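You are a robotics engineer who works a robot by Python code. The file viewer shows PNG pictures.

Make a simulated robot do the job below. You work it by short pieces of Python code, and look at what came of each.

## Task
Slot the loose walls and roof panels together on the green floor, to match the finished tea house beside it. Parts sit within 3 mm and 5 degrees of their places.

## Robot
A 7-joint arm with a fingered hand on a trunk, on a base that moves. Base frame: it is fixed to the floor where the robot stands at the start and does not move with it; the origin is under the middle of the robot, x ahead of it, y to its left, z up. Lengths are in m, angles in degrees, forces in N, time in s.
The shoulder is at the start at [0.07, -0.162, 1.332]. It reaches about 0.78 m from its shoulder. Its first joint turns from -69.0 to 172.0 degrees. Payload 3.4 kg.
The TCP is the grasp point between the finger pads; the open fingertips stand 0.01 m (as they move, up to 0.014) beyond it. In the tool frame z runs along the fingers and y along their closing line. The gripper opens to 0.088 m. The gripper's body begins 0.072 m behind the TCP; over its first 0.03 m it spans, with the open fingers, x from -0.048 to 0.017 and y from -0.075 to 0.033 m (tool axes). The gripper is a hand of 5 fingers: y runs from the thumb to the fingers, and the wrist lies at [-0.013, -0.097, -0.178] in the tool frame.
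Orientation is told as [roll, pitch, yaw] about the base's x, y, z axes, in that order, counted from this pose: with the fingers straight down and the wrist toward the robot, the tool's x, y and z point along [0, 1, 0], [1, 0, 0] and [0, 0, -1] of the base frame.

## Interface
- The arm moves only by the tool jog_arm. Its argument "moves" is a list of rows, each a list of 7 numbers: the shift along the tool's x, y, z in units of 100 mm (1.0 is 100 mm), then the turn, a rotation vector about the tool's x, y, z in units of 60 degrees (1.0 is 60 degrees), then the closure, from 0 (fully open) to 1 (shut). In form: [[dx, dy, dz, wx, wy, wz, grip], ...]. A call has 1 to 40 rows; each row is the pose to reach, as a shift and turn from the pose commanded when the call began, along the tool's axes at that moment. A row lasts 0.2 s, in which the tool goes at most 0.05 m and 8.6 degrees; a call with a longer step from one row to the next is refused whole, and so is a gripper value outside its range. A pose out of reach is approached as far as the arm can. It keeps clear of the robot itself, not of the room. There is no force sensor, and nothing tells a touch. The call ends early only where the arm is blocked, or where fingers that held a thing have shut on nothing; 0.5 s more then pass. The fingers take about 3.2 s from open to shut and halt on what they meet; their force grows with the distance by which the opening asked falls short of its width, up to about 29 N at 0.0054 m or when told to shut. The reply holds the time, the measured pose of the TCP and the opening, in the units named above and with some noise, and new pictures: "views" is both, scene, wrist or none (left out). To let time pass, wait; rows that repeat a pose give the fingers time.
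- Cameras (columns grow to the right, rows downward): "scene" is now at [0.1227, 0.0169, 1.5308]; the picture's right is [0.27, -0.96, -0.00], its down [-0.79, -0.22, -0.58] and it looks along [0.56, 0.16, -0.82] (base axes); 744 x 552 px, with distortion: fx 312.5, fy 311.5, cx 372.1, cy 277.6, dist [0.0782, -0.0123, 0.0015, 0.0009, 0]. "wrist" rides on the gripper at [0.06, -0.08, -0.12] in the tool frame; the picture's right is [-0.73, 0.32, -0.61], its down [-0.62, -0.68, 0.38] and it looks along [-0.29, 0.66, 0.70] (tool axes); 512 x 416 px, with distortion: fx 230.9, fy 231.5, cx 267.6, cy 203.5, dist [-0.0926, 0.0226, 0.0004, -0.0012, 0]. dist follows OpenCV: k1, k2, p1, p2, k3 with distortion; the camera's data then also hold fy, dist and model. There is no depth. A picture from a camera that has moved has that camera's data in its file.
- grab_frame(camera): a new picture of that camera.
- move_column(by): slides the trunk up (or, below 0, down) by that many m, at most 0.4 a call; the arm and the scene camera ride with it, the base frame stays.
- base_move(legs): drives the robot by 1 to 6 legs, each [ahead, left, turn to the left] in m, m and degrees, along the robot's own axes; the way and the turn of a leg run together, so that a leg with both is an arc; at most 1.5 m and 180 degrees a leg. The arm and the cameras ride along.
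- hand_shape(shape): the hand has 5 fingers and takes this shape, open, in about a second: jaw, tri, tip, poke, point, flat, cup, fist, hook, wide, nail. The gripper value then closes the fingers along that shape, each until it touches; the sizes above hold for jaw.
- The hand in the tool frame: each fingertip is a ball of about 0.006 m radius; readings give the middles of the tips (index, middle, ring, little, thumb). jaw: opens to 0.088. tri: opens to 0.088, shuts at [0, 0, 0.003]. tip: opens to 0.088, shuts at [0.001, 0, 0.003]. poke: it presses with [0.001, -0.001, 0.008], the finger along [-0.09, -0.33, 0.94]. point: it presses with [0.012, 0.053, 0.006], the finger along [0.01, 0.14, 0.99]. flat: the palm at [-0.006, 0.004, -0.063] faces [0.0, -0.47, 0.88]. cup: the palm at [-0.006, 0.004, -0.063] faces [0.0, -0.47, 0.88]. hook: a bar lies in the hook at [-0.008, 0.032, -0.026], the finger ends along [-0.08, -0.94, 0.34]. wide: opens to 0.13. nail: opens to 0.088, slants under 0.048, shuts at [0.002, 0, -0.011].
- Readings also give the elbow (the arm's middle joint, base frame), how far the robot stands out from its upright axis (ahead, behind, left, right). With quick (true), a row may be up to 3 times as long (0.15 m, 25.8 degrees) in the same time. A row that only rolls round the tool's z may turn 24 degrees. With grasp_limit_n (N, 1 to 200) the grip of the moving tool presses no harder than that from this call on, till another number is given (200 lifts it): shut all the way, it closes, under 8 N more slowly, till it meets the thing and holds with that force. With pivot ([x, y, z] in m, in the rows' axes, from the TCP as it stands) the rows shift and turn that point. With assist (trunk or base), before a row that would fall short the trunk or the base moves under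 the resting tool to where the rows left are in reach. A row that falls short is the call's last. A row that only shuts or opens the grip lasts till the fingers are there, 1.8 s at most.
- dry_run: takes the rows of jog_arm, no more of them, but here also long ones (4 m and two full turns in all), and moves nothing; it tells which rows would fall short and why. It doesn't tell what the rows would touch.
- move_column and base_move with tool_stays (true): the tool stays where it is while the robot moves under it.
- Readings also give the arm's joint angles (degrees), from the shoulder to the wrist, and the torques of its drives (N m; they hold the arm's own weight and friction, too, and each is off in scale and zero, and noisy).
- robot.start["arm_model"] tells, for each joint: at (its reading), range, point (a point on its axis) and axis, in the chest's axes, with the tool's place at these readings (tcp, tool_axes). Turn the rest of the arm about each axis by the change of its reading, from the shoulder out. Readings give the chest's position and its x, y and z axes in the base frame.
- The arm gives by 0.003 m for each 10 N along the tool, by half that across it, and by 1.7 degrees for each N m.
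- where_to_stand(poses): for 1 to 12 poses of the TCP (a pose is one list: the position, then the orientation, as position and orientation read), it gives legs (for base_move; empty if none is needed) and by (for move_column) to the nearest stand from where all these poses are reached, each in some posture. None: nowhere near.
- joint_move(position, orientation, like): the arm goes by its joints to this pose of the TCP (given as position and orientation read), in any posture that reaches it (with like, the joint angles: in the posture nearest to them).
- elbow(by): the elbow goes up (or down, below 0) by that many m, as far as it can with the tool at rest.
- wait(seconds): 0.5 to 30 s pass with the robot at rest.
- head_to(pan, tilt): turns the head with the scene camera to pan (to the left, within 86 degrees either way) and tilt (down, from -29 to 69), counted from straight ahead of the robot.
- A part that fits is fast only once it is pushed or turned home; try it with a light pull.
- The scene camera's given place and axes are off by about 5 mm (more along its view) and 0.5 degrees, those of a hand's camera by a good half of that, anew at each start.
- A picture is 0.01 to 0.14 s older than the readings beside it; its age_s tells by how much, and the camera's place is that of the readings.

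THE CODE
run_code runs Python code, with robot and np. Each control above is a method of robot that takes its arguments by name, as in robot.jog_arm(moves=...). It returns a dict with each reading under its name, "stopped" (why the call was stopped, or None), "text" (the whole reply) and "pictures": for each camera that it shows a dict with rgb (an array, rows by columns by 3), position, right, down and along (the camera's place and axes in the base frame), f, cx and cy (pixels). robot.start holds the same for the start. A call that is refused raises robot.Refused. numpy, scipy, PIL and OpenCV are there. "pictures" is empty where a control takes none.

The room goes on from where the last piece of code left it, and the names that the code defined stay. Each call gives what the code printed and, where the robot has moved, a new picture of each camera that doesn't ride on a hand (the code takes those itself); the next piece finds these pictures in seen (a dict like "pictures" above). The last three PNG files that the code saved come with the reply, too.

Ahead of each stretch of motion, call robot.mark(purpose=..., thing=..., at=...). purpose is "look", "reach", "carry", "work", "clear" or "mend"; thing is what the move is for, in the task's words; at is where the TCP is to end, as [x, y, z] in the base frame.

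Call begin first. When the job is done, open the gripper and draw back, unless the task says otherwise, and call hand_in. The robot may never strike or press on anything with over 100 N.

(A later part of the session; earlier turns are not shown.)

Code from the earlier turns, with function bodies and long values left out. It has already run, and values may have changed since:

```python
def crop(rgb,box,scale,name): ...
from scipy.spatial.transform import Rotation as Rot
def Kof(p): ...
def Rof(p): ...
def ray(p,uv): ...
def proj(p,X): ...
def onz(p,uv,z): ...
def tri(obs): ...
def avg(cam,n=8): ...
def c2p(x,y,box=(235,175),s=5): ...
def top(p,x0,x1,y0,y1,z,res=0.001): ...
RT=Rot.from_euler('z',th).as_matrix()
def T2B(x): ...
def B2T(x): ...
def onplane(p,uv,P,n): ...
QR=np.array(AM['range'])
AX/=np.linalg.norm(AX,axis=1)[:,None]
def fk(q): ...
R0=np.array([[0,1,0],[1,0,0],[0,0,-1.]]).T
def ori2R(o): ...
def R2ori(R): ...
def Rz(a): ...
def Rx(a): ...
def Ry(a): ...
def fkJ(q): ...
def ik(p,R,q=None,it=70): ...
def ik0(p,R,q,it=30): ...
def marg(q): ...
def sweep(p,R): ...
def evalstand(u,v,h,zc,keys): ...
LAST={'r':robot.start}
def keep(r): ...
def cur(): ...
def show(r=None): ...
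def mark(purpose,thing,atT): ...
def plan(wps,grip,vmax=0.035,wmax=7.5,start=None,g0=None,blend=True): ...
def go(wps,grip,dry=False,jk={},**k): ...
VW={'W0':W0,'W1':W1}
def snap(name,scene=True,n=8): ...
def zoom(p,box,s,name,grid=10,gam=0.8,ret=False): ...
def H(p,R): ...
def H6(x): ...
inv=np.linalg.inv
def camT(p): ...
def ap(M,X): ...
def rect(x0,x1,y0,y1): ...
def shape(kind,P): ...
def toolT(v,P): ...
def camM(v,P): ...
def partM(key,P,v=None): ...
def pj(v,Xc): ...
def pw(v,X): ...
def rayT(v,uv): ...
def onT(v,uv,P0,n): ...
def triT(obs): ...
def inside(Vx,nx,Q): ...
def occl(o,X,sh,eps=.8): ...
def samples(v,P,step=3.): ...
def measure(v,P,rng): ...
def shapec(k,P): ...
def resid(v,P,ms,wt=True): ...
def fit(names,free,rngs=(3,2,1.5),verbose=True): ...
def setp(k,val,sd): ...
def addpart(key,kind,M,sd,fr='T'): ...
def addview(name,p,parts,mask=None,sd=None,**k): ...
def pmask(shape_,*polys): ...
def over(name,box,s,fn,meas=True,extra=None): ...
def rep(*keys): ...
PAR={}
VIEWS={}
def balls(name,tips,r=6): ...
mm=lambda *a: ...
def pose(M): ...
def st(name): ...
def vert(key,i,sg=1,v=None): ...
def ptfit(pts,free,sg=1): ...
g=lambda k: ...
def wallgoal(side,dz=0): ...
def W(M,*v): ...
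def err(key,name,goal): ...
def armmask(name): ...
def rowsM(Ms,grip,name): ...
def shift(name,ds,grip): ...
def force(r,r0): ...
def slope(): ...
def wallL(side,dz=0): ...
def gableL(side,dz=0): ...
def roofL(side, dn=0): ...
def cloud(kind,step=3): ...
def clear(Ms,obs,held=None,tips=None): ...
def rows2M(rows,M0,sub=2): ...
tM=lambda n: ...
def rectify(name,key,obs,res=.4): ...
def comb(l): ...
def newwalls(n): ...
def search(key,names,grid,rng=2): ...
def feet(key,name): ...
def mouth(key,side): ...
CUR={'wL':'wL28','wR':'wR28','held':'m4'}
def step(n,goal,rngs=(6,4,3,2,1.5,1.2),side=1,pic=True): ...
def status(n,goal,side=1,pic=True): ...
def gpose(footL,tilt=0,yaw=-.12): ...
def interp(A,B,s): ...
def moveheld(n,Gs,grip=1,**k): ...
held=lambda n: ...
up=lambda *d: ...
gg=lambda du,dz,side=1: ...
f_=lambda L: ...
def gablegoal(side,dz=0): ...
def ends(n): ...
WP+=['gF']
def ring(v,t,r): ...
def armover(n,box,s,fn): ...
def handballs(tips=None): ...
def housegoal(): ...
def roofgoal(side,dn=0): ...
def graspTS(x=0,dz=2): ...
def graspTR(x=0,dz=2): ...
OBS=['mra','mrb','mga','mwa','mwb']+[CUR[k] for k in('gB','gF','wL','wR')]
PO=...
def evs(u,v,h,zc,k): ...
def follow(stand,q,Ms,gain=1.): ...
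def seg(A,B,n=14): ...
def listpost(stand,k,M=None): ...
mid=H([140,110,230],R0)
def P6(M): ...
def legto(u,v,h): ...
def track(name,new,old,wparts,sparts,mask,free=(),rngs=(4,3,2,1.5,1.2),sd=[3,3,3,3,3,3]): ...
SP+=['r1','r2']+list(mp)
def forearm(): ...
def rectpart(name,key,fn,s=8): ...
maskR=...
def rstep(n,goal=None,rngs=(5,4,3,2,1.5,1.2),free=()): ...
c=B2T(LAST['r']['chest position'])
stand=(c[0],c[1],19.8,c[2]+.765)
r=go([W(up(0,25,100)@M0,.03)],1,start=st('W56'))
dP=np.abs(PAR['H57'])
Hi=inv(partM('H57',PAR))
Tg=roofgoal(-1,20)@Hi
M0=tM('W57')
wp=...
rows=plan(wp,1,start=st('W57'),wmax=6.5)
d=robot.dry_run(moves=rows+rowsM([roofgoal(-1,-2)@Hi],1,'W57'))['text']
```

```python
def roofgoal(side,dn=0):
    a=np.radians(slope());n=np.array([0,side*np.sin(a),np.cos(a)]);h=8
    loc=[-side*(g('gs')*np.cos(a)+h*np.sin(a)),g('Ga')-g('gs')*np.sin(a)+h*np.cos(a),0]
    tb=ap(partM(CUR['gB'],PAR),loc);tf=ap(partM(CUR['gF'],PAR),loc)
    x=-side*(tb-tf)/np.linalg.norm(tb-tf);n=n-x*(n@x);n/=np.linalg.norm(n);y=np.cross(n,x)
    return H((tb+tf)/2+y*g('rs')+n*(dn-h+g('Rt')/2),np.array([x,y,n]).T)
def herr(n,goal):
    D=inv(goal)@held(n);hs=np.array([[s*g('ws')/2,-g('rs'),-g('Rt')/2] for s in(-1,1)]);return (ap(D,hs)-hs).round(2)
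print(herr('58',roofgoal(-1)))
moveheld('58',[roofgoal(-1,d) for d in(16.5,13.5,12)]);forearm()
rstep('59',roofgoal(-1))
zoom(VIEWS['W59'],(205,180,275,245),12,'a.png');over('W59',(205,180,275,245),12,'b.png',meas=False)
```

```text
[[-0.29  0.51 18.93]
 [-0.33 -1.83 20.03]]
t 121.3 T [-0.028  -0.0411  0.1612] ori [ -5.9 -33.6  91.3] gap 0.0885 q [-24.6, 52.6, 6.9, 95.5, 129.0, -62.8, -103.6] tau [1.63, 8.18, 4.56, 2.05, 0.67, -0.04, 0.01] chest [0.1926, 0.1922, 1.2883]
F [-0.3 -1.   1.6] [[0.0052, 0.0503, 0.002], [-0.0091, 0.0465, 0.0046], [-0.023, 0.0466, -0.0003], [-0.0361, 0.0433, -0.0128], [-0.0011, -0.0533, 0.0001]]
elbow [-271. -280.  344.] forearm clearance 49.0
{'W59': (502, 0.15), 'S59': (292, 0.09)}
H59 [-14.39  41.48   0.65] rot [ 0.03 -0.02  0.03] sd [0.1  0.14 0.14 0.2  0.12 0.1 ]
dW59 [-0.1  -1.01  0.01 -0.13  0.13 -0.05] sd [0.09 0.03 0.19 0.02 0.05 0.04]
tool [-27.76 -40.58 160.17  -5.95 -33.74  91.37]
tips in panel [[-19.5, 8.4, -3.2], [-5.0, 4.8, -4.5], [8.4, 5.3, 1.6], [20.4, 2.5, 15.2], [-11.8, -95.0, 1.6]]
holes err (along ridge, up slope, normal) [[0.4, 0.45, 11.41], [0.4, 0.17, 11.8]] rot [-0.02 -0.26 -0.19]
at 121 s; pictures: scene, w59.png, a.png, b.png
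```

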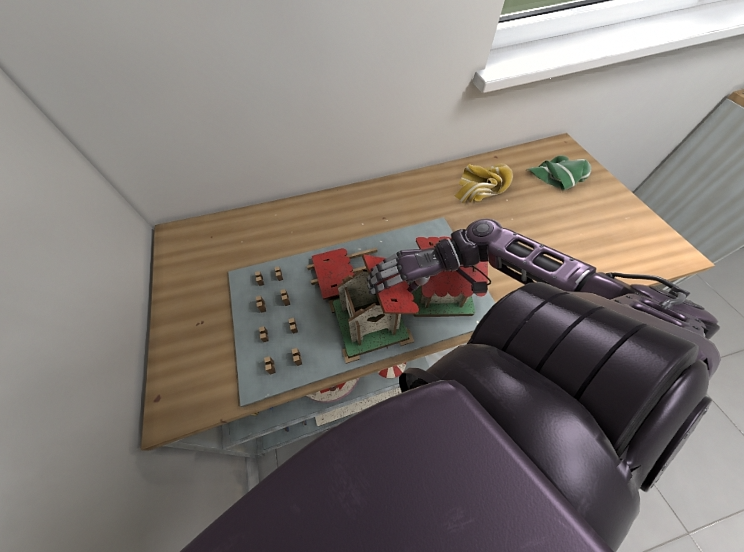

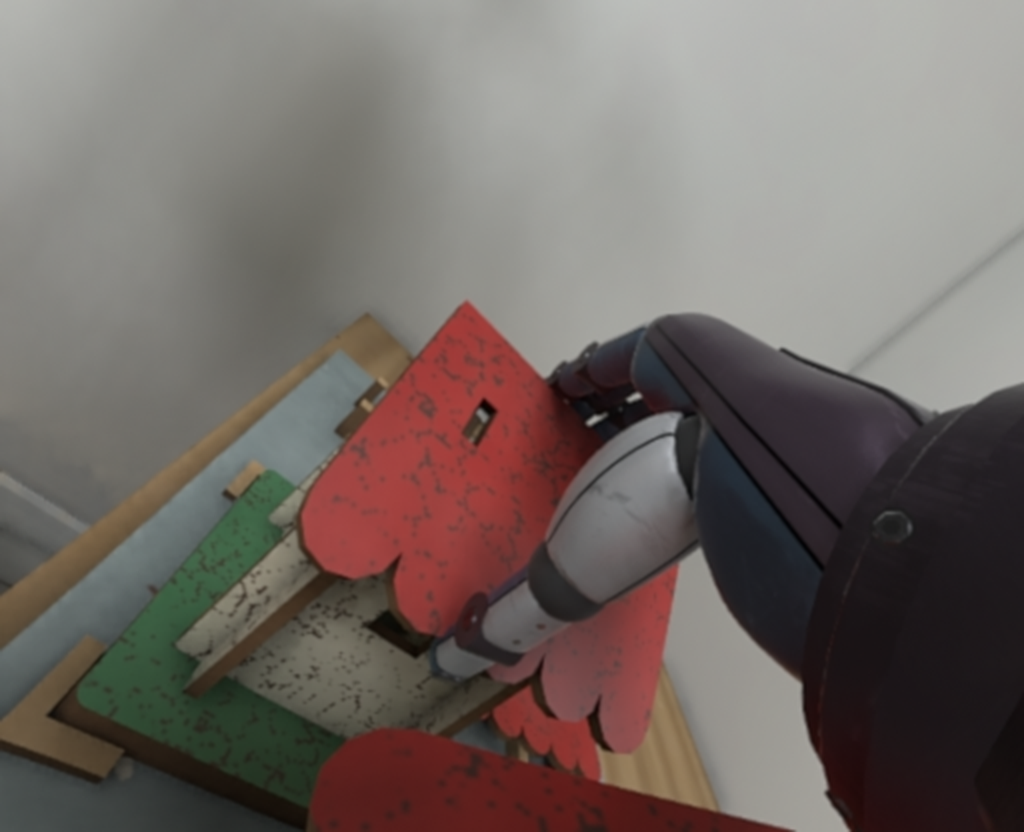

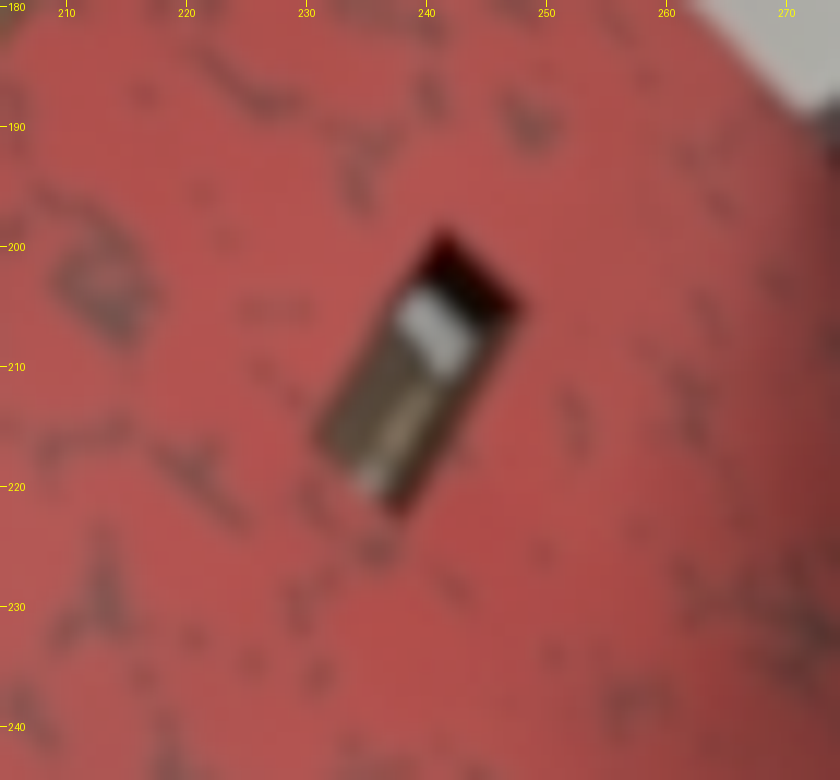

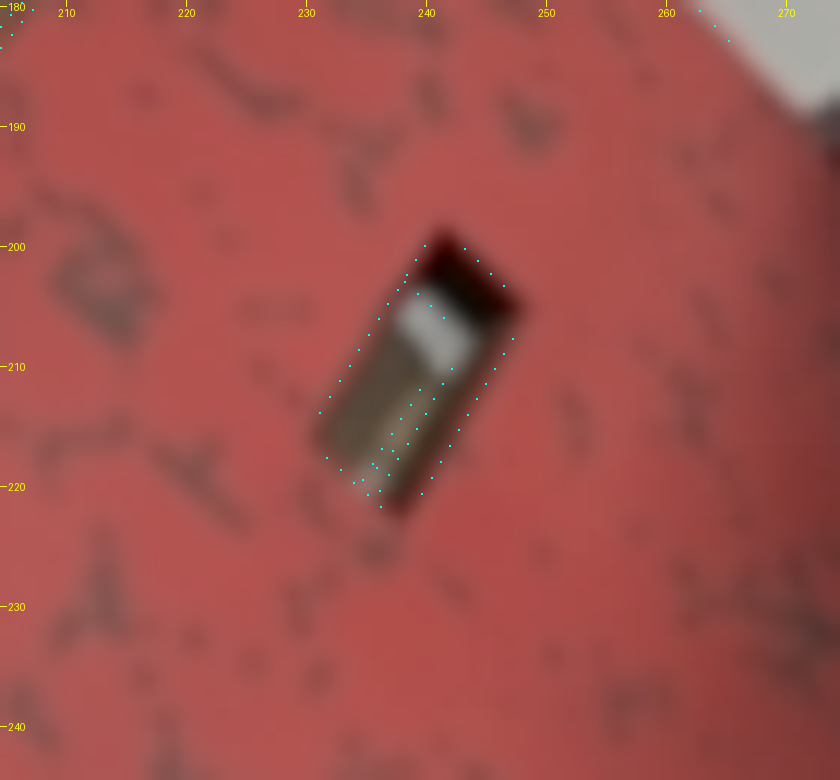

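```python
import inspect
Gs=[roofgoal(-1,d) for d in (10.5,9,7.5,6,4.5)]
Mt=roofgoal(-1,0)@inv(partM('H59',PAR))
mark('carry','roof panel',Mt[:3,3]/1000)
r=moveheld('59',Gs)
rstep('60',roofgoal(-1))
print(herr('60',roofgoal(-1)))
```

```text
t 122.8 T [-0.0281 -0.0376  0.1549] ori [ -5.9 -33.7  91.8] gap 0.0885 q [-23.3, 52.7, 4.6, 94.4, 129.3, -62.5, -104.9] tau [2.7, 7.52, 3.71, 1.25, 0.54, 0.0, -0.05] chest [0.1924, 0.1924, 1.29]
F [ 0.3  1.3 -2. ] [[0.0045, 0.0495, 0.0015], [-0.0091, 0.0465, 0.0046], [-0.023, 0.0466, -0.0003], [-0.0361, 0.0433, -0.0128], [0.0005, -0.0528, -0.0001]]
{'W60': (491, 0.17), 'S60': (284, 0.08)}
H60 [-14.31  41.33   0.62] rot [ 0.07 -0.08  0.11] sd [0.11 0.14 0.14 0.2  0.12 0.1 ]
dW60 [ 0.23  0.73 -0.52 -0.13  0.15 -0.26] sd [0.09 0.03 0.19 0.02 0.05 0.04]
tool [-28.24 -37.06 154.44  -5.9  -33.81  91.91]
tips in panel [[-18.8, 7.8, -2.6], [-4.9, 5.0, -4.5], [8.5, 5.5, 1.5], [20.5, 2.7, 15.2], [-13.2, -94.4, 1.5]]
holes err (along ridge, up slope, normal) [[-0.29, -0.26, 4.88], [-0.29, -0.06, 4.86]] rot [-0.01  0.01  0.13]
[[-0.29 -0.26  4.88]
 [-0.29 -0.06  4.86]]
at 123 s; pictures: scene, w60.png
```

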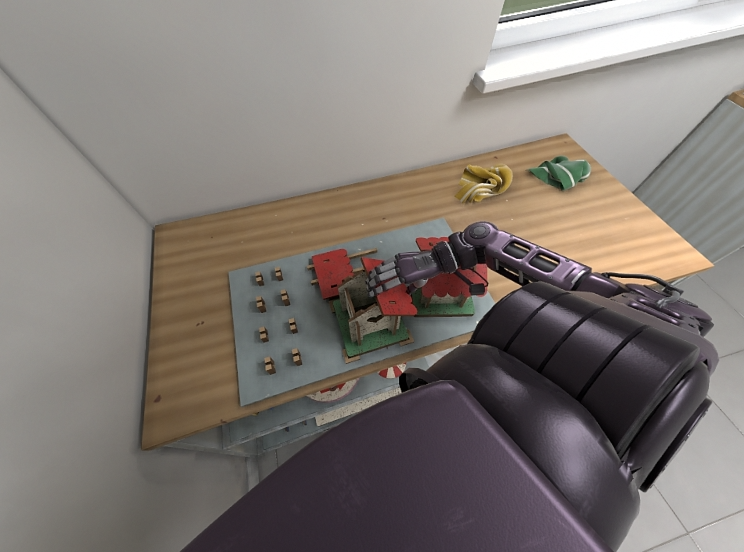

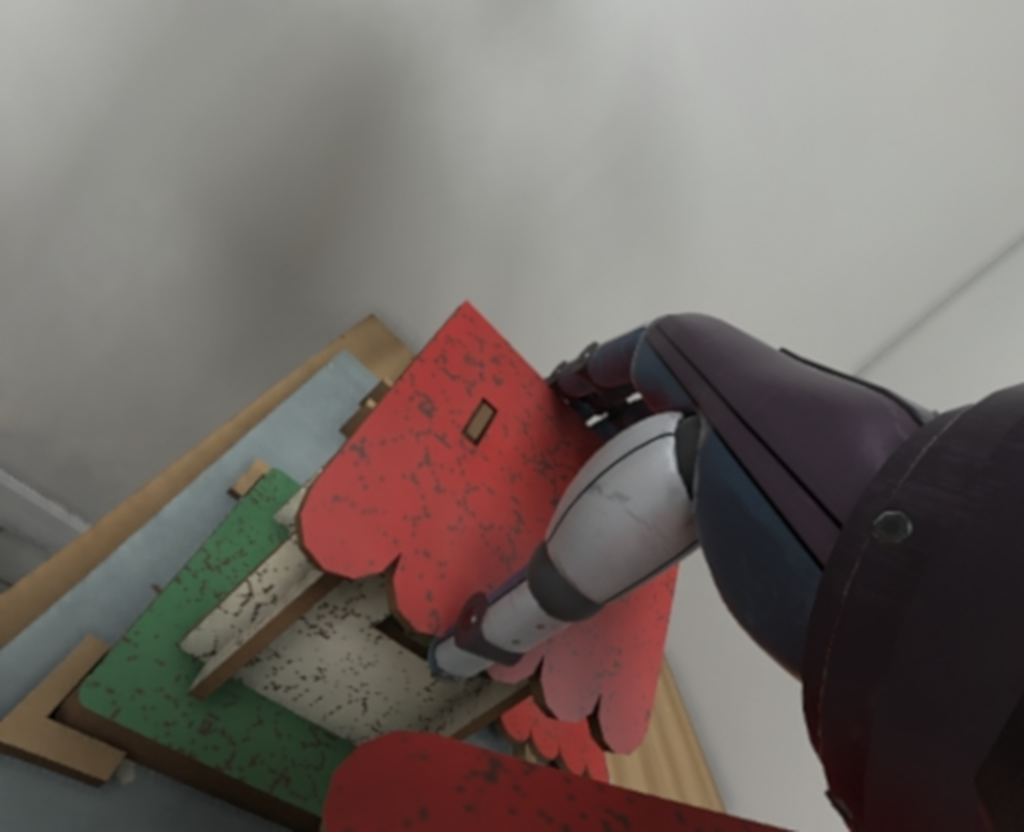

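```python
Gs=[roofgoal(-1,d) for d in (3.2,1.6,0.2,-1.0,-1.6)]
mark('work','roof panel',Mt[:3,3]/1000)
r=moveheld('60',Gs)
rstep('61',roofgoal(-1))
```

```text
t 123.9 T [-0.027  -0.0358  0.1505] ori [ -5.9 -33.7  91.7] gap 0.0824 q [-22.3, 52.0, 3.7, 93.8, 128.7, -62.4, -105.0] tau [1.64, 7.25, 3.35, 1.95, 0.28, 0.04, -0.02] chest [0.1922, 0.1922, 1.2899]
F [-0.2  1.5 -1.7] [[0.0045, 0.0495, 0.0015], [-0.0076, 0.0473, 0.0031], [-0.023, 0.0466, -0.0003], [-0.0361, 0.0433, -0.0128], [-0.0016, -0.0531, -0.0005]]
{'W61': (483, 0.2), 'S61': (289, 0.09)}
H61 [-14.19  41.35   0.4 ] rot [-0.04  0.19 -0.11] sd [0.11 0.12 0.14 0.19 0.12 0.09]
dW61 [ 0.46 -0.17  1.11 -0.13  0.08 -0.1 ] sd [0.09 0.03 0.19 0.02 0.05 0.04]
tool [-27.96 -33.87 150.13  -5.98 -33.87  91.87]
tips in panel [[-18.7, 7.8, -2.9], [-6.4, 5.8, -3.4], [8.6, 5.4, 1.3], [20.6, 2.6, 15.0], [-11.1, -94.6, 1.9]]
holes err (along ridge, up slope, normal) [[-0.08, -0.16, -0.18], [-0.08, 0.15, -0.34]] rot [0.08 0.11 0.21]
at 124 s; pictures: scene, w61.png
```

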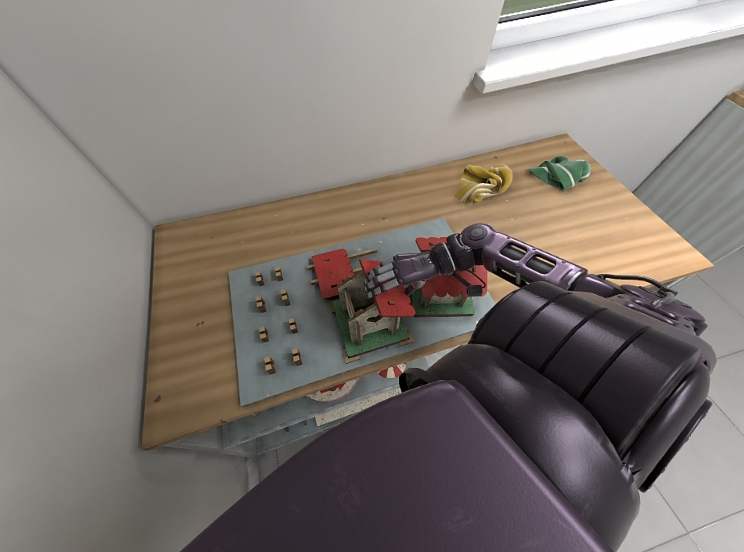

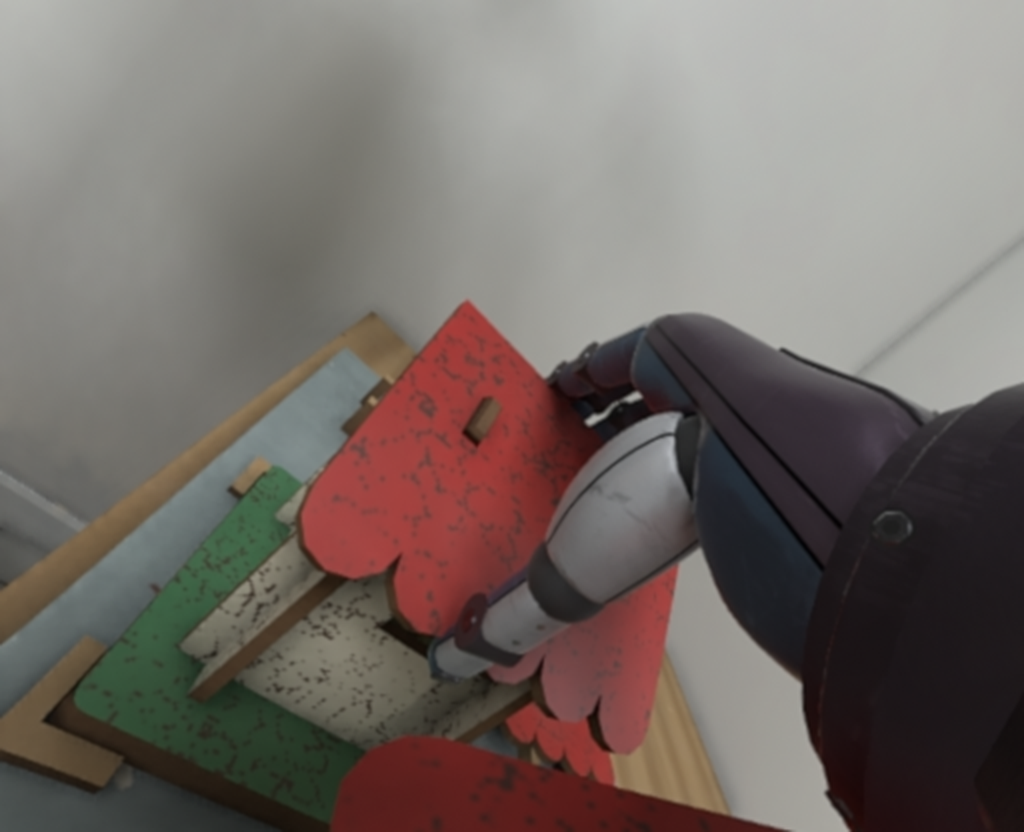

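```python
addpart('rR','roof',held('61'),[2]*6)
M61=tM('W61');nR=held('61')[:3,2]
T2=np.array([[.005,.058,.001],[-.009,.058,.002],[-.023,.058,-.001],[-.036,.056,-.017],[0,-.058,-.001]])
R1=up(*(nR*18))@M61
R2=up(0,5,45)@R1
print(pose(R1),pose(R2))
clear([M61]+seg(M61,R1,4),['mra','mrb','mga','gB50','gF50','rR'],tips=T2)
clear(seg(R1,R2,6),['mra','mrb','mga','gB50','gF50','rR'],tips=T2)
clear(seg(R2,mid,12),['mra','mrb','mga','gB50','gF50','rR'],tips=T2)
G1=partM('r1',PAR)@graspTR(16,1);GL=roofgoal(1,0)@graspTR(16,1)
print(pose(G1),pose(GL))
for S in [(-.43,.16,55,1.29),(-.43,.2,55,1.29),(-.43,.2,55,1.34),(-.43,.2,45,1.34),(-.43,.2,62,1.29)]:
    print(S)
    listpost(S,'r1',G1);listpost(S,'mid',mid);listpost(S,'L',GL);listpost(S,'L+',roofgoal(1,40)@graspTR(16,1))
print(QR)
```

```text
[-27.91 -44.24 164.84  -5.98 -33.87  91.87] [-27.91 -39.24 209.84  -5.98 -33.87  91.87]
{'mra': (13, 'f4', 4), 'mrb': (38, 'flange', 0), 'mga': (28, 'flange', 0), 'gB50': (27, 'f3', 0), 'gF50': (16, 'f0', 0), 'rR': (1, 'f4', 0)}
{'mra': (15, 'f4', 0), 'mga': (41, 'f4', 0), 'gB50': (41, 'f2', 0), 'gF50': (30, 'f0', 0), 'rR': (17, 'f4', 0)}
{'gB50': (26, 'f4', 5), 'rR': (20, 'f4', 5)}
[159.08  49.37  18.25  -0.12   0.08 -90.1 ] [-29.51  45.02 147.28  -0.14  35.09  90.29]
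(-0.43, 0.16, 55, 1.29)
  r1    | A elz 258..429 cl>=88 best m30 z334 [  52   14  116   59 -105  -47   82] | B elz 258..429 cl>=88 best m30 z334 [ 52  14 116  59  75  47 -98]
  mid   | A elz 365..667 cl>=166 best m21 z568 [ 51 108 -90 123  32 -52 103] | B elz 365..662 cl>=166 best m18 z499 [  97  113 -121  123 -145   62  -96]
  L     | A elz 415..606 cl>=153 best m16 z558 [  48  106 -106  128   56  -38    1] | B elz 415..605 cl>=153 best m16 z592 [ -10  108  -62  128 -138   24 -156]
  L+    | A elz 451..640 cl>=189 best m11 z555 [  60  109 -107  133   62  -49   -3] | B elz 451..639 cl>=189 best m11 z617 [  -7  112  -58  133 -129   27 -160]
(-0.43, 0.2, 55, 1.29)
  r1    | A elz 256..431 cl>=86 best m31 z318 [ 46  16 112  59 -94 -49  75] | B elz 256..431 cl>=86 best m31 z318 [  46   16  112   59   86   49 -105]
  mid   | A elz 341..667 cl>=148 best m22 z608 [ 34 113 -83 121  25 -41 113] | B elz 341..667 cl>=148 best m20 z484 [ 101  121 -121  121 -143   59 -106]
  L     | A elz 415..608 cl>=153 best m18 z574 [  47  110 -110  125   58  -31   -6] | B elz 415..607 cl>=153 best m18 z604 [-47 120 -49 125 141  18 -69]
  L+    | A elz 451..641 cl>=190 best m13 z575 [  57  115 -109  131   64  -43  -11] | B elz 451..641 cl>=190 best m13 z633 [-49 131 -49 131 131  21 -52]
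(-0.43, 0.2, 55, 1.34)
  r1    | A elz 319..418 cl>=91 best m32 z352 [  39   22  114   39 -102  -49   92] | B elz 319..418 cl>=93 best m32 z352 [ 39  22 114  39  78  49 -88]
  mid   | A elz 322..669 cl>=141 best m28 z620 [ 37 106 -92 116  16 -41 120] | B elz 322..668 cl>=141 best m13 z431 [ -50   46   42  116 -151   65 -123]
  L     | A elz 426..606 cl>=154 best m26 z589 [  44  100 -115  118   46  -25    8] | B elz 426..605 cl>=154 best m16 z599 [   1   99  -79  118 -146   20 -155]
  L+    | A elz 446..639 cl>=189 best m19 z603 [  47  105 -110  124   53  -33    2] | B elz 446..638 cl>=189 best m18 z629 [  -9  105  -65  124 -144   22 -153]
(-0.43, 0.2, 45, 1.34)
  r1    | A elz 330..407 cl>=92 best m31 z365 [  46   17  114   33 -118  -48  101] | B elz 330..407 cl>=93 best m31 z365 [ 46  17 114  33  62  48 -79]
  mid   | A elz 337..668 cl>=147 best m28 z573 [ 55  95 -95 115  25 -50 102] | B elz 337..661 cl>=147 best m12 z476 [ -43   67   23  115 -151   62 -107]
  L     | A elz 553..605 cl>=156 best m26 z564 [ 34  93 -94 118  54 -36  -2] | B elz 582..604 cl>=156 best m11 z592 [ -54  104  -18  118 -138   24 -161]
  L+    | A elz 545..639 cl>=192 best m20 z573 [ 46  95 -98 124  57 -44  -4] | B elz 545..638 cl>=192 best m17 z626 [ -49  112  -22  124 -139   23 -152]
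(-0.43, 0.2, 62, 1.29)
  r1    | A elz 254..434 cl>=85 best m30 z309 [ 41  22 115  60 -89 -50  72] | B elz 254..434 cl>=85 best m30 z309 [  41   22  115   60   91   50 -108]
  mid   | A elz 344..666 cl>=151 best m23 z595 [  57  121 -104  121   27  -40  104] | B elz 344..667 cl>=151 best m19 z530 [  84  127 -115  121 -144   50  -98]
  L     | A elz 439..609 cl>=155 best m20 z607 [ 11 111 -96 124  18 -13  42] | B elz 439..609 cl>=155 best m20 z605 [-28 113 -70 124 139  17 -71]
  L+    | A elz 448..642 cl>=190 best m13 z624 [-47 126 -60 130 -58 -26 135] | B elz 448..641 cl>=190 best m13 z624 [-47 126 -60 130 122  26 -45]
[[ -66.  170.]
 [ -23.  147.]
 [-147.  147.]
 [   2.  144.]
 [-164.  164.]
 [ -81.   81.]
 [-172.  172.]]
at 124 s; pictures: none, as the robot has not moved
```

```python
R2=up(5,8,55)@R1
R2=H(R2[:3,3],interp(R2,mid,.12)[:3,:3])
mid2=H([140,90,235],R0)
wps=[W(R1,.012),W(R2,.025),W(mid2)]
rows=plan(wps,0.18,start=st('W61'))
print(len(rows),robot.dry_run(moves=rows)['text'])
Ms=rows2M(rows,M61)
clear(Ms[6:],['mra','mrb','mga','gB50','gF50','rR'],tips=T2)
x,y,hd=LAST['r']['robot x, y, heading'];S0=(*B2T([x,y,0])[:2],hd-13.2,1.29);print(S0)
o=follow(S0,np.array(LAST['r']['joint angles']),Ms[::2])
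for m,cl,q in o[::2]+o[-1:]: print(round(m),round(cl),q.round())
```

```text
16 every row is in reach
fingertips at the last pose, as now bent (base frame): [[0.791, 0.334, 0.995], [0.792, 0.321, 0.993], [0.795, 0.306, 0.997], [0.794, 0.293, 1.01], [0.693, 0.305, 0.998]]
{'mra': (26, 'f4', 0), 'gB50': (37, 'f4', 14), 'gF50': (44, 'f4', 0), 'rR': (30, 'f4', 0)}
(np.float64(-0.4230067631319409), np.float64(0.09664749528383061), 19.7, 1.29)
20 39 [ -22.   54.    1.   93.  133.  -61. -108.]
20 54 [ -25.   56.    4.   95.  134.  -61. -107.]
29 109 [-37.  59.  16. 109. 131. -49. -91.]
27 137 [-38.  65.  14. 117. 120. -29. -68.]
9 157 [-57.  99.  11. 123. 118.  13. -41.]
8 177 [-58. 125.   4. 126. 144.  37. -36.]
-1 186 [-59. 146.   4. 124. 165.  44. -24.]
-11 198 [ -59.  158.    8.  117. -167.   38.  -24.]
-14 217 [ -61.  161.   14.  109. -139.   36.  -41.]
-14 217 [ -61.  161.   14.  109. -139.   36.  -41.]
at 124 s; pictures: scene
```

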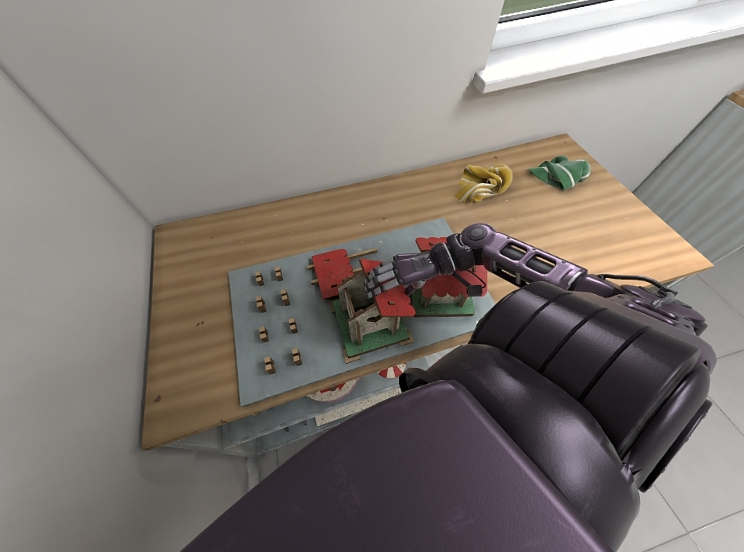

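```python
for k,w in VW.items():
    rd=w.get('rd')
    if rd and 'joint angles' in rd:
        x,y,hd=rd.get('robot x, y, heading',[0,0,0])
        print(k,np.round(rd['joint angles']).astype(int),(B2T(rd['position'])*1000).round(),np.round(R2ori(RT.T@ori2R(rd['orientation']))),B2T([x,y,0])[:2].round(2),round(hd-13.2),rd['chest position'][2],round(rd['elbow'][2]-.765,3))
```

```text
W2 [ 39  38 -66 116  16 -81  68] [-21.  58. 200.] [ 0.  0. -0.] [-0.48  0.15] 0 1.3325 0.369
W3 [ 105   44 -100  129   61  -81   89] [-20.  58. 199.] [ 0. -0.  0.] [-0.48  0.15] 0 1.1134 0.402
W4 [ 115    4 -118  118   64  -72  121] [-51. 218. 149.] [ 0. -0. -0.] [-0.48  0.15] 0 1.1126 0.463
W5 [ 111    3 -121  117   60  -71  124] [-50. 218. 114.] [-0.  0. -0.] [-0.48  0.15] 0 1.111 0.441
W6 [ 100   49 -110  100  124  -51  -53] [-13.  42. 142.] [ 0.  0. 90.] [-0.48  0.15] 0 1.1117 0.375
W7 [  91   47 -101   89  137  -63  -79] [-10.  41. 133.] [ -0.  -9. 105.] [-0.48  0.15] 0 1.1137 0.343
W8 [  91   47 -102   89  136  -63  -78] [-13.  40. 130.] [  0.  -9. 104.] [-0.48  0.15] 0 1.1137 0.343
W9 [  91   47 -102   89  136  -63  -78] [-12.  39. 132.] [  0.  -8. 104.] [-0.48  0.15] 0 1.1137 0.346
W10 [  91   47 -102   91  134  -61  -76] [-12.  40. 127.] [  0.  -8. 102.] [-0.48  0.15] 0 1.1137 0.345
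W11 [  91   47 -104   90  135  -59  -77] [-12.  42. 120.] [  0.  -8. 102.] [-0.48  0.15] 0 1.1117 0.346
W12 [  91   47 -104   91  135  -60  -76] [-13.  41. 123.] [  0.  -7. 102.] [-0.48  0.15] 0 1.1128 0.344
W13 [  91   47 -104   90  135  -60  -77] [-12.  42. 119.] [  0.  -8. 102.] [-0.48  0.15] 0 1.1113 0.344
W14 [  91   47 -103   90  135  -60  -76] [-12.  41. 123.] [  0.  -8. 102.] [-0.48  0.15] 0 1.1128 0.343
W15 [  94   47 -102   90  137  -64  -76] [-12.  40. 152.] [  1.  -8. 103.] [-0.48  0.15] 0 1.1143 0.357
W16 [ 106    4 -118   80   71  -60   87] [107. 216. 149.] [ 0.  0. -1.] [-0.48  0.15] 0 1.1124 0.419
W17 [ 100    4 -116   79   65  -60   88] [109. 219. 117.] [ 0.  0. -1.] [-0.48  0.15] 0 1.1127 0.388
W18 [ 104    5 -112   80   70  -63   84] [108. 216. 161.] [ 0.  0. -1.] [-0.48  0.15] 0 1.1127 0.41
W19 [ 89  59 -95  95 123 -64 -64] [-13. -37. 137.] [ 1. -2. 90.] [-0.48  0.15] 0 1.1114 0.342
W20 [ 88  59 -94  94 124 -64 -65] [-14. -40. 133.] [ 1. -2. 90.] [-0.48  0.15] 0 1.1114 0.339
W21 [ 87  59 -94  94 124 -64 -66] [-15. -41. 128.] [ 1. -3. 90.] [-0.48  0.15] 0 1.1114 0.333
W22 [ 86  59 -94  94 124 -63 -67] [-15. -39. 122.] [ 1. -3. 90.] [-0.48  0.15] 0 1.1113 0.33
W23 [ 89  60 -92  94 125 -67 -63] [-14. -41. 156.] [ 1. -3. 90.] [-0.48  0.15] 0 1.1112 0.343
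W24 [  99   -4 -111   47   80  -58   59] [187. 216. 176.] [-0.  0.  0.] [-0.48  0.15] 0 1.1125 0.386
W25 [ 94  -3 -94  47  66 -67  56] [187. 218. 189.] [-0.  0. -0.] [-0.48  0.15] 0 1.1119 0.368
W26 [ 118   52 -103  119   71  -70   67] [ 27.   1. 279.] [ 1. -5.  4.] [-0.48  0.15] 0 1.1125 0.44
W27 [ 123   50 -111  121   67  -70   80] [ 26.   3. 273.] [ 1. -7. -3.] [-0.48  0.15] 0 1.1122 0.46
W28 [ 121   50 -111  122   65  -70   81] [ 25.   2. 264.] [ 1. -7. -3.] [-0.48  0.15] 0 1.1119 0.454
W29 [ 122   50 -111  122   66  -70   80] [ 27.   1. 267.] [ 1. -7. -3.] [-0.48  0.15] 0 1.1126 0.454
W30 [ 124   46 -109  118   76  -66   59] [ 17.  34. 279.] [-6. -2. 16.] [-0.48  0.15] 0 1.1109 0.469
W31 [ 126   42 -112  120   73  -71   70] [ 15.  35. 278.] [-9. -3.  9.] [-0.48  0.15] 0 1.1113 0.485
W32 [ 128   41 -117  121   72  -68   72] [ 16.  35. 270.] [-9. -3.  9.] [-0.48  0.15] 0 1.1109 0.492
W33 [ 128   43 -117  121   72  -69   73] [ 15.  17. 266.] [-8. -3.  5.] [-0.48  0.15] 0 1.1109 0.483
W34 [ 127   48 -117  122   71  -67   76] [ 13.   6. 262.] [-2. -3.  1.] [-0.48  0.15] 0 1.1109 0.472
W35 [ 121   47 -120  121   62  -65   83] [ 27.   2. 217.] [-1. -3. -1.] [-0.48  0.15] 0 1.1115 0.453
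W36 [ 119   46 -120  121   61  -64   83] [ 28.   4. 207.] [-1. -3. -0.] [-0.48  0.15] 0 1.1115 0.446
W37 [ 116   46 -122  122   55  -63   87] [ 27.   3. 175.] [-1. -3. -0.] [-0.48  0.15] 0 1.1108 0.433
W38 [ 112   46 -123  122   51  -62   89] [ 26.   4. 154.] [-1. -4. -0.] [-0.48  0.15] 0 1.1129 0.422
W39 [ 119   46 -121  122   59  -64   85] [ 27.   7. 198.] [-1. -3. -0.] [-0.48  0.15] 0 1.1126 0.446
W40 [ 113    7 -116  102   70  -67  101] [ 27. 218. 179.] [-0.  0. -0.] [-0.48  0.15] 0 1.1117 0.459
W41 [ 114    8 -115  102   71  -68  100] [ 26. 217. 188.] [-0.  0. -0.] [-0.48  0.15] 0 1.1125 0.463
W42 [ 140   51 -124  135   77  -68   84] [-55.   2. 270.] [-1. -1.  0.] [-0.48  0.15] 0 1.1121 0.497
W43 [ 138   51 -124  136   74  -68   86] [-55.   3. 259.] [-1. -2.  0.] [-0.48  0.15] 0 1.1122 0.494
W44 [ 130   52 -128  139   61  -65   92] [-54.   2. 209.] [ 0. -2.  1.] [-0.48  0.15] 0 1.113 0.469
W45 [ 129   52 -128  140   58  -65   93] [-54.   1. 203.] [ 0. -3.  2.] [-0.48  0.15] 0 1.1117 0.461
W46 [ 128   51 -127  141   56  -70   99] [-54.   3. 207.] [-0. -4. -2.] [-0.48  0.15] 0 1.1125 0.467
W47 [ 129   51 -127  141   57  -69   98] [-53.   3. 209.] [-0. -4. -2.] [-0.48  0.15] 0 1.1126 0.465
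W48 [ 127   51 -127  141   55  -69   99] [-53.   3. 201.] [-0. -4. -2.] [-0.48  0.15] 0 1.1126 0.463
W49 [ 118   49 -131  141   42  -70  105] [-54.   3. 147.] [-0. -4. -1.] [-0.48  0.15] 0 1.1107 0.432
W50 [ 131   50 -127  140   60  -68   96] [-49.   3. 216.] [-0. -4. -2.] [-0.48  0.15] 0 1.1119 0.473
W51 [ 108   35 -117   65   92  -49   35] [191. -73. 208.] [ 1.  1. -1.] [-0.48  0.15] 0 1.1109 0.414
W52 [  97   66 -129   96   46  -40   80] [191. -76. 208.] [ 2.  0. -1.] [-0.42  0.1 ] 20 1.2899 0.525
W53 [  64   54 -117   67   29  -20   94] [ 192. -106.   45.] [ 2.  1. -1.] [-0.42  0.1 ] 20 1.2892 0.425
W54 [  56   50 -111   58   23  -17   97] [ 192. -108.   14.] [ 2.  0. -1.] [-0.42  0.1 ] 20 1.2892 0.393
W55 [  57   50 -111   58   24  -17   97] [ 192. -108.   16.] [ 2.  0. -1.] [-0.42  0.1 ] 20 1.2886 0.395
W56 [  60   52 -114   62   23  -19   99] [ 192. -107.   28.] [ 2.  0. -1.] [-0.42  0.1 ] 20 1.2889 0.41
W57 [  79   62 -120   85   35  -33   88] [192. -84. 129.] [ 2.  0. -1.] [-0.42  0.1 ] 20 1.2888 0.477
W58 [ -27   53    9   97  130  -62 -103] [-27. -46. 165.] [ -5. -34.  89.] [-0.42  0.1 ] 20 1.2883 0.346
W59 [ -25   53    7   96  129  -63 -104] [-28. -41. 161.] [ -6. -34.  91.] [-0.42  0.1 ] 20 1.2883 0.344
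W60 [ -23   53    5   94  129  -62 -105] [-28. -38. 155.] [ -6. -34.  92.] [-0.42  0.1 ] 20 1.29 0.346
W61 [ -22   52    4   94  129  -62 -105] [-27. -36. 150.] [ -6. -34.  92.] [-0.42  0.1 ] 20 1.2899 0.341
at 124 s; pictures: none, as the robot has not moved
```

```python
def fkT(S,q):
    u,v,h,zc=S;p,R,J,pts=fkJ(np.array(q,float));Rc=Rz(h);c=np.array([u,v,zc-.765])
    return H((Rc@p+c)*1000,Rc@R),(pts@Rc.T+c)*1000
def nullsweep(S,M,q,steps=30,ds=8):
    u,v,h,zc=S;Rc=Rz(h);c=np.array([u,v,zc-.765]);p=Rc.T@(M[:3,3]/1000-c);R=Rc.T@M[:3,:3]
    q_,e,J,pts=ik0(p,R,np.array(q,float));out=[]
    for sg in(1,-1):
        q=q_.copy();_,_,J,_=fkJ(q);pv=np.linalg.svd(J)[2][-1];pv*=sg*np.sign(pv[0]);o=[]
        for i in range(steps):
            nv=np.linalg.svd(J)[2][-1];nv*=np.sign(nv@pv);pv=nv
            q,e,J,pts=ik0(p,R,q+nv*ds)
            if marg(q)<0:break
            o.append(q)
        out.append(o)
    return out[1][::-1]+[q_]+out[0]
qR2=o[4][2]
for q in nullsweep(S0,R2,qR2)[::2]: print(q.round(),round(marg(q)),fkT(S0,q)[1][3].round())
S1=(-.43,.2,55,1.34)
q=qR2.copy()
for s in np.linspace(0,1,12):
    S=np.array(S0)*(1-s)+np.array(S1)*s;m,cl,q=follow(S,q,[R2])[0]
print('after base',q.round(),m,cl)
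qR2b=q
for q in nullsweep(S1,R2,qR2b)[::2]: print(q.round(),round(marg(q)),fkT(S1,q)[1][3].round())
print('pre')
PG=up(0,10,130)@G1
for q in nullsweep(S1,PG,[50,70,-108,70,87,-50,146])[::2]: print(q.round(),round(marg(q)),fkT(S1,q)[1][3].round())
print('grasp')
for q in nullsweep(S1,G1,[40,53,-108,39,87,-57,146])[::2]: print(q.round(),round(marg(q)),fkT(S1,q)[1][3].round())
```

```text
[ -54.   77.   17.  111.  162.  -35. -115.] 2 [-234. -326.  467.]
[ -48.   72.   16.  111.  151.  -38. -106.] 13 [-249. -325.  447.]
[-44.  66.  17. 111. 141. -41. -97.] 22 [-265. -320.  423.]
[-39.  60.  19. 111. 131. -47. -89.] 27 [-280. -310.  395.]
[-35.  53.  21. 111. 122. -54. -82.] 27 [-294. -294.  364.]
[-30.  45.  25. 111. 114. -62. -77.] 19 [-304. -272.  332.]
[-25.  38.  29. 111. 107. -72. -73.] 9 [-308. -243.  300.]
after base [ -64.   27.   57.   71.  141.  -84. -117.] -3.3412636232247337 119.80632730729906
[ -64.   27.   57.   71.  141.  -84. -117.] -3 [-262. -116.  445.]
pre
[ 11.  79. -52.  79.  64. -80. 152.] 1 [  4.  21. 500.]
[ 21.  80. -64.  79.  66. -78. 153.] 3 [  8.  26. 507.]
[ 31.  81. -77.  79.  68. -76. 154.] 5 [ 12.  30. 513.]
[ 41.  81. -89.  79.  70. -74. 154.] 7 [ 15.  35. 519.]
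[  51.   81. -101.   79.   72.  -72.  155.] 9 [ 18.  40. 523.]
[  61.   80. -113.   79.   73.  -71.  156.] 10 [ 22.  45. 529.]
[  71.   79. -125.   79.   76.  -68.  156.] 13 [ 25.  51. 534.]
[  80.   78. -138.   79.   78.  -66.  157.] 9 [ 29.  60. 541.]
grasp
[ 21.  22.  66.  39. -51. -68.  98.] 13 [-82. 173. 321.]
[ 17.  24.  55.  39. -41. -71. 101.] 10 [-84. 159. 320.]
[ 14.  26.  45.  39. -30. -73. 105.] 8 [-84. 145. 321.]
[ 11.  29.  35.  39. -20. -75. 109.] 6 [-82. 131. 324.]
[  9.  33.  24.  39.  -9. -76. 113.] 5 [-78. 118. 329.]
[  8.  36.  13.  39.   1. -77. 118.] 4 [-72. 107. 336.]
[  7.  40.   2.  39.  11. -76. 122.] 5 [-65.  98. 344.]
[  7.  43.  -9.  39.  21. -75. 126.] 6 [-57.  92. 353.]
[  8.  47. -21.  39.  30. -73. 130.] 8 [-48.  89. 363.]
[ 11.  50. -33.  39.  39. -71. 134.] 10 [-39.  88. 372.]
[ 14.  52. -45.  39.  48. -69. 136.] 12 [-31.  89. 381.]
[ 18.  54. -57.  39.  56. -66. 139.] 15 [-24.  92. 389.]
[ 22.  55. -70.  39.  64. -63. 141.] 18 [-17.  97. 396.]
[ 27.  56. -83.  39.  72. -60. 142.] 21 [-11. 104. 402.]
[ 32.  56. -95.  39.  80. -57. 143.] 24 [ -5. 111. 407.]
[  37.   55. -108.   39.   88.  -54.  143.] 27 [ -1. 119. 412.]
[  41.   54. -120.   39.   97.  -50.  143.] 27 [  3. 129. 415.]
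[  45.   53. -132.   39.  106.  -47.  142.] 15 [  5. 139. 417.]
[  48.   50. -143.   39.  116.  -44.  140.] 4 [  7. 150. 418.]
at 124 s; pictures: none, as the robot has not moved
```

```python
mid2=H([150,75,215],Rz(-25)@R0)
L=nullsweep(S0,mid2,[90,55,-120,90,40,-50,110])
for q in L[::2]: print(q.round(),round(marg(q)),fkT(S0,q)[1][3].round())
qm=max(L,key=marg);print('best',qm.round())
for s in np.linspace(0,1,11):
    M,P=fkT(S0,qR2*(1-s)+qm*s);print(pose(M),P[3].round())
q=qm.copy()
for s in np.linspace(0,1,12):
    S=np.array(S0)*(1-s)+np.array(S1)*s;m,cl,q=follow(S,q,[mid2])[0]
print('after base',q.round(),m,cl)
for m,cl,q in follow(S1,q,seg(mid2,up(0,0,50)@G1,8)+[G1]):print(round(m),round(cl),q.round())
```

```text
[  87.   42. -113.  101.   46.  -80.  116.] 1 [ -10. -125.  502.]
[  94.   39. -124.  101.   50.  -74.  121.] 7 [  -5. -111.  529.]
[ 101.   35. -135.  101.   54.  -68.  127.] 12 [ -2. -92. 556.]
[ 107.   30. -145.  101.   58.  -61.  132.] 2 [ -2. -68. 582.]
best [ 101.   35. -135.  101.   54.  -68.  127.]
[-22.09 -36.29 210.81  -2.31 -31.28  80.65] [-278. -306.  388.]
[-43.47  14.25 191.04  18.65 -28.5   70.52] [-254. -287.  359.]
[-63.34  64.34 180.22  34.84 -20.29  65.33] [-223. -263.  338.]
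[-80.7  108.48 174.67  45.34  -8.53  64.36] [-186. -237.  327.]
[-93.2  142.81 170.06  50.46   5.44  64.68] [-147. -210.  328.]
[-96.9  164.98 163.18  49.87  20.31  62.46] [-108. -182.  341.]
[-86.57 173.78 153.48  41.65  33.6   53.05] [ -71. -157.  365.]
[-56.98 168.76 144.52  24.24  40.21  32.94] [ -40. -134.  401.]
[ -5.09 150.09 144.34   5.44  34.89   8.42] [ -17. -115.  446.]
[ 67.   118.47 164.18  -3.1   19.5  -10.51] [  -4. -101.  499.]
[150.  75. 215.   0.   0. -25.] [ -2. -92. 556.]
after base [  60.  103. -109.  111.   29.  -56.  125.] 25.392965931393874 206.18767166309746
23 193 [  58.   99. -109.  108.   32.  -58.  132.]
21 181 [  58.   94. -111.  103.   36.  -60.  139.]
20 171 [  57.   90. -112.   98.   42.  -61.  144.]
19 162 [  54.   86. -111.   93.   47.  -62.  148.]
20 155 [  53.   81. -111.   86.   54.  -61.  152.]
18 149 [  51.   77. -112.   78.   62.  -60.  154.]
18 145 [  49.   72. -111.   70.   70.  -59.  154.]
20 144 [  45.   67. -110.   59.   80.  -58.  152.]
28 117 [  37.   55. -109.   39.   89.  -53.  143.]
at 124 s; pictures: none, as the robot has not moved
```

```python
q61=np.array(LAST['r']['joint angles']);print(AX.round(2))
def trial(wps,S=S0,q=q61,M0=M61,pr=True):
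    rows=plan(wps,0.18,start=(T2B(M0[:3,3]/1000),RT@M0[:3,:3]));Ms=rows2M(rows,M0)
    clear(Ms[6:],['mra','mrb','mga','gB50','gF50','rR'],tips=T2)
    for gn in(0,1):
        o=follow(S,q,Ms,gain=gn)
        print(' gain',gn,'n',len(rows),'minm',round(min(a[0] for a in o)),'cl',round(min(a[1] for a in o[6:])),o[len(o)//2][2].round(),o[-1][2].round())
    return rows
Ra=M61[:3,:3]
for via,end in [(H([10,-40,200],interp(M61,mid,.1)[:3,:3]),H([170,30,170],R0)),
                (H([10,-40,200],Ra),H([170,30,170],R0)),]:
    for v2 in [H([130,-30,200],interp(M61,mid,.3)[:3,:3]),H([130,-30,200],interp(M61,mid,.6)[:3,:3]),H([130,-50,195],interp(M61,mid,.8)[:3,:3])]:
        rows=trial([W(R1,.012),W(via,.025),W(v2),W(end)])
```

```text
[[ 0.   -1.    0.  ]
 [-0.86 -0.   -0.51]
 [ 0.34 -0.75 -0.57]
 [ 0.04 -0.59  0.81]
 [ 0.99  0.11  0.03]
 [ 0.11 -0.99  0.08]
 [ 0.6  -0.   -0.8 ]]
{'mra': (20, 'f4', 0), 'mrb': (39, 'f4', 4), 'mga': (45, 'f4', 0), 'gB50': (38, 'f2', 0), 'rR': (25, 'f4', 0)}
 gain 0 n 17 minm 5 cl 69 [  7.  63. -20.  91. 111. -33. -55.] [ 27.  41. -32.  98.  21. -76.  50.]
 gain 1 n 17 minm 18 cl 69 [  9.  65. -24.  91. 115. -30. -57.] [ 59.  55. -83.  98.  32. -62.  78.]
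{'mra': (20, 'f4', 0), 'mrb': (41, 'f4', 5), 'mga': (45, 'f4', 0), 'gB50': (38, 'f2', 0), 'rR': (25, 'f4', 0)}
 gain 0 n 16 minm 6 cl 69 [-11.  74. -15. 105. 114. -18. -50.] [ 28.  42. -33.  98.  21. -75.  51.]
 gain 1 n 16 minm 19 cl 69 [ -8.  76. -21. 105. 120. -15. -55.] [ 60.  55. -84.  98.  32. -62.  79.]
{'mra': (19, 'f4', 0), 'mrb': (38, 'f4', 9), 'mga': (44, 'f4', 0), 'gB50': (36, 'f2', 0), 'rR': (23, 'f4', 0)}
 gain 0 n 17 minm 6 cl 67 [-24.  75.  -5. 108. 119. -16. -55.] [ 28.  41. -32.  98.  21. -75.  51.]
 gain 1 n 17 minm -14 cl 67 [-23.  77.  -8. 108. 124. -14. -59.] [  82.   53. -116.   98. -144.   53.  -86.]
{'mra': (20, 'f4', 0), 'mrb': (37, 'f4', 4), 'mga': (45, 'f4', 0), 'gB50': (39, 'f2', 0), 'rR': (23, 'f4', 0)}
 gain 0 n 18 minm 5 cl 63 [  6.  62. -18.  90. 112. -35. -57.] [ 27.  40. -31.  98.  20. -76.  49.]
 gain 1 n 18 minm 18 cl 63 [  8.  64. -22.  90. 116. -33. -59.] [ 60.  55. -84.  98.  32. -62.  79.]
{'mra': (20, 'f4', 0), 'mrb': (38, 'f4', 5), 'mga': (45, 'f4', 0), 'gB50': (39, 'f2', 0), 'rR': (23, 'f4', 0)}
 gain 0 n 18 minm 6 cl 63 [-13.  69.  -8. 102. 118. -26. -59.] [ 28.  41. -32.  98.  21. -75.  50.]
 gain 1 n 18 minm 18 cl 63 [-11.  72. -13. 102. 123. -24. -63.] [ 59.  55. -82.  98.  32. -62.  78.]
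{'mra': (20, 'f4', 0), 'mrb': (35, 'f4', 9), 'mga': (45, 'f4', 0), 'gB50': (39, 'f2', 0), 'rR': (23, 'f4', 0)}
 gain 0 n 18 minm 6 cl 63 [-22.  69.  -1. 105. 121. -25. -63.] [ 29.  43. -35.  98.  22. -75.  52.]
 gain 1 n 18 minm 18 cl 63 [-22.  72.  -5. 105. 127. -22. -68.] [ 57.  55. -79.  98.  32. -63.  77.]
at 124 s; pictures: none, as the robot has not moved
```

```python
via=H([10,-38,200],interp(M61,mid,.08)[:3,:3]);v2=H([130,-20,200],interp(M61,mid,.3)[:3,:3]);end=H([175,50,165],Rz(5)@R0)
rows=trial([W(R1,.012),W(via,.025),W(v2),W(end)])
d=robot.dry_run(moves=rows)['text'];print(d)
assert d.startswith('every')
mark('clear','roof panel',end[:3,3]/1000)
r=keep(robot.jog_arm(moves=[[0,0,0,0,0,0,0.16]]));show();print(r['fingertips'])
snap('62')
```

```text
{'mra': (20, 'f4', 0), 'mrb': (42, 'f4', 4), 'gB50': (37, 'f2', 0), 'rR': (23, 'f4', 0)}
 gain 0 n 17 minm 8 cl 66 [  7.  62. -19.  91. 112. -35. -57.] [ 29.  39. -33.  95.  22. -73.  46.]
 gain 1 n 17 minm 19 cl 66 [  9.  64. -24.  91. 115. -32. -59.] [ 58.  52. -80.  95.  33. -60.  72.]
every row is in reach
fingertips at the last pose, as now bent (base frame): [[0.832, 0.307, 0.925], [0.834, 0.294, 0.923], [0.839, 0.28, 0.927], [0.839, 0.266, 0.941], [0.737, 0.269, 0.928]]
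t 125.3 T [-0.0281 -0.0341  0.1497] ori [ -5.9 -33.7  91.7] gap 0.1089 q [-22.3, 51.9, 3.5, 93.7, 128.6, -62.4, -105.1] tau [2.18, 8.32, 4.11, 1.75, 0.51, 0.0, 0.02] chest [0.1923, 0.1926, 1.2899]
[[0.0058, 0.0602, -0.0035], [-0.0095, 0.0597, -0.0036], [-0.0233, 0.0608, -0.0055], [-0.0364, 0.058, -0.0246], [0.0002, -0.0613, -0.0051]]
at 125 s; pictures: scene, w62.png
```

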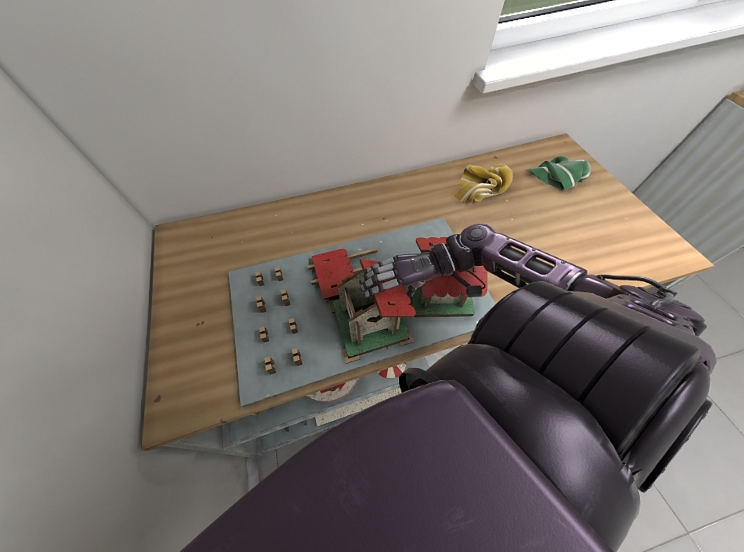

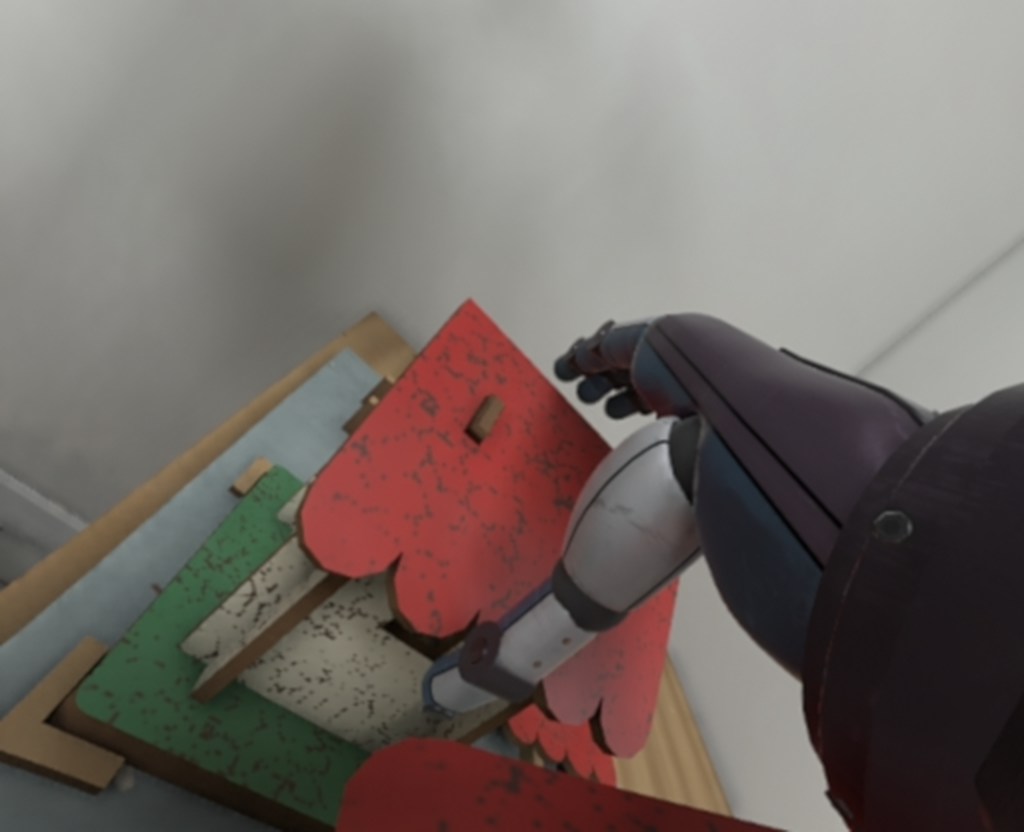

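```python
for x in rows:x[6]=0.16
r=keep(robot.jog_arm(moves=rows));show();print(r['stopped']);forearm()
snap('63')
```

```text
t 129.2 T [0.1758 0.05   0.1633] ori [-0.3  0.3  5. ] gap 0.1089 q [29.6, 38.3, -33.2, 94.3, 21.3, -73.2, 45.2] tau [9.29, 4.92, 4.06, 2.64, -0.42, 0.51, -0.02] chest [0.1937, 0.1943, 1.2898]
None
elbow [-109. -152.  317.] forearm clearance 126.0
at 129 s; pictures: scene, w63.png
```

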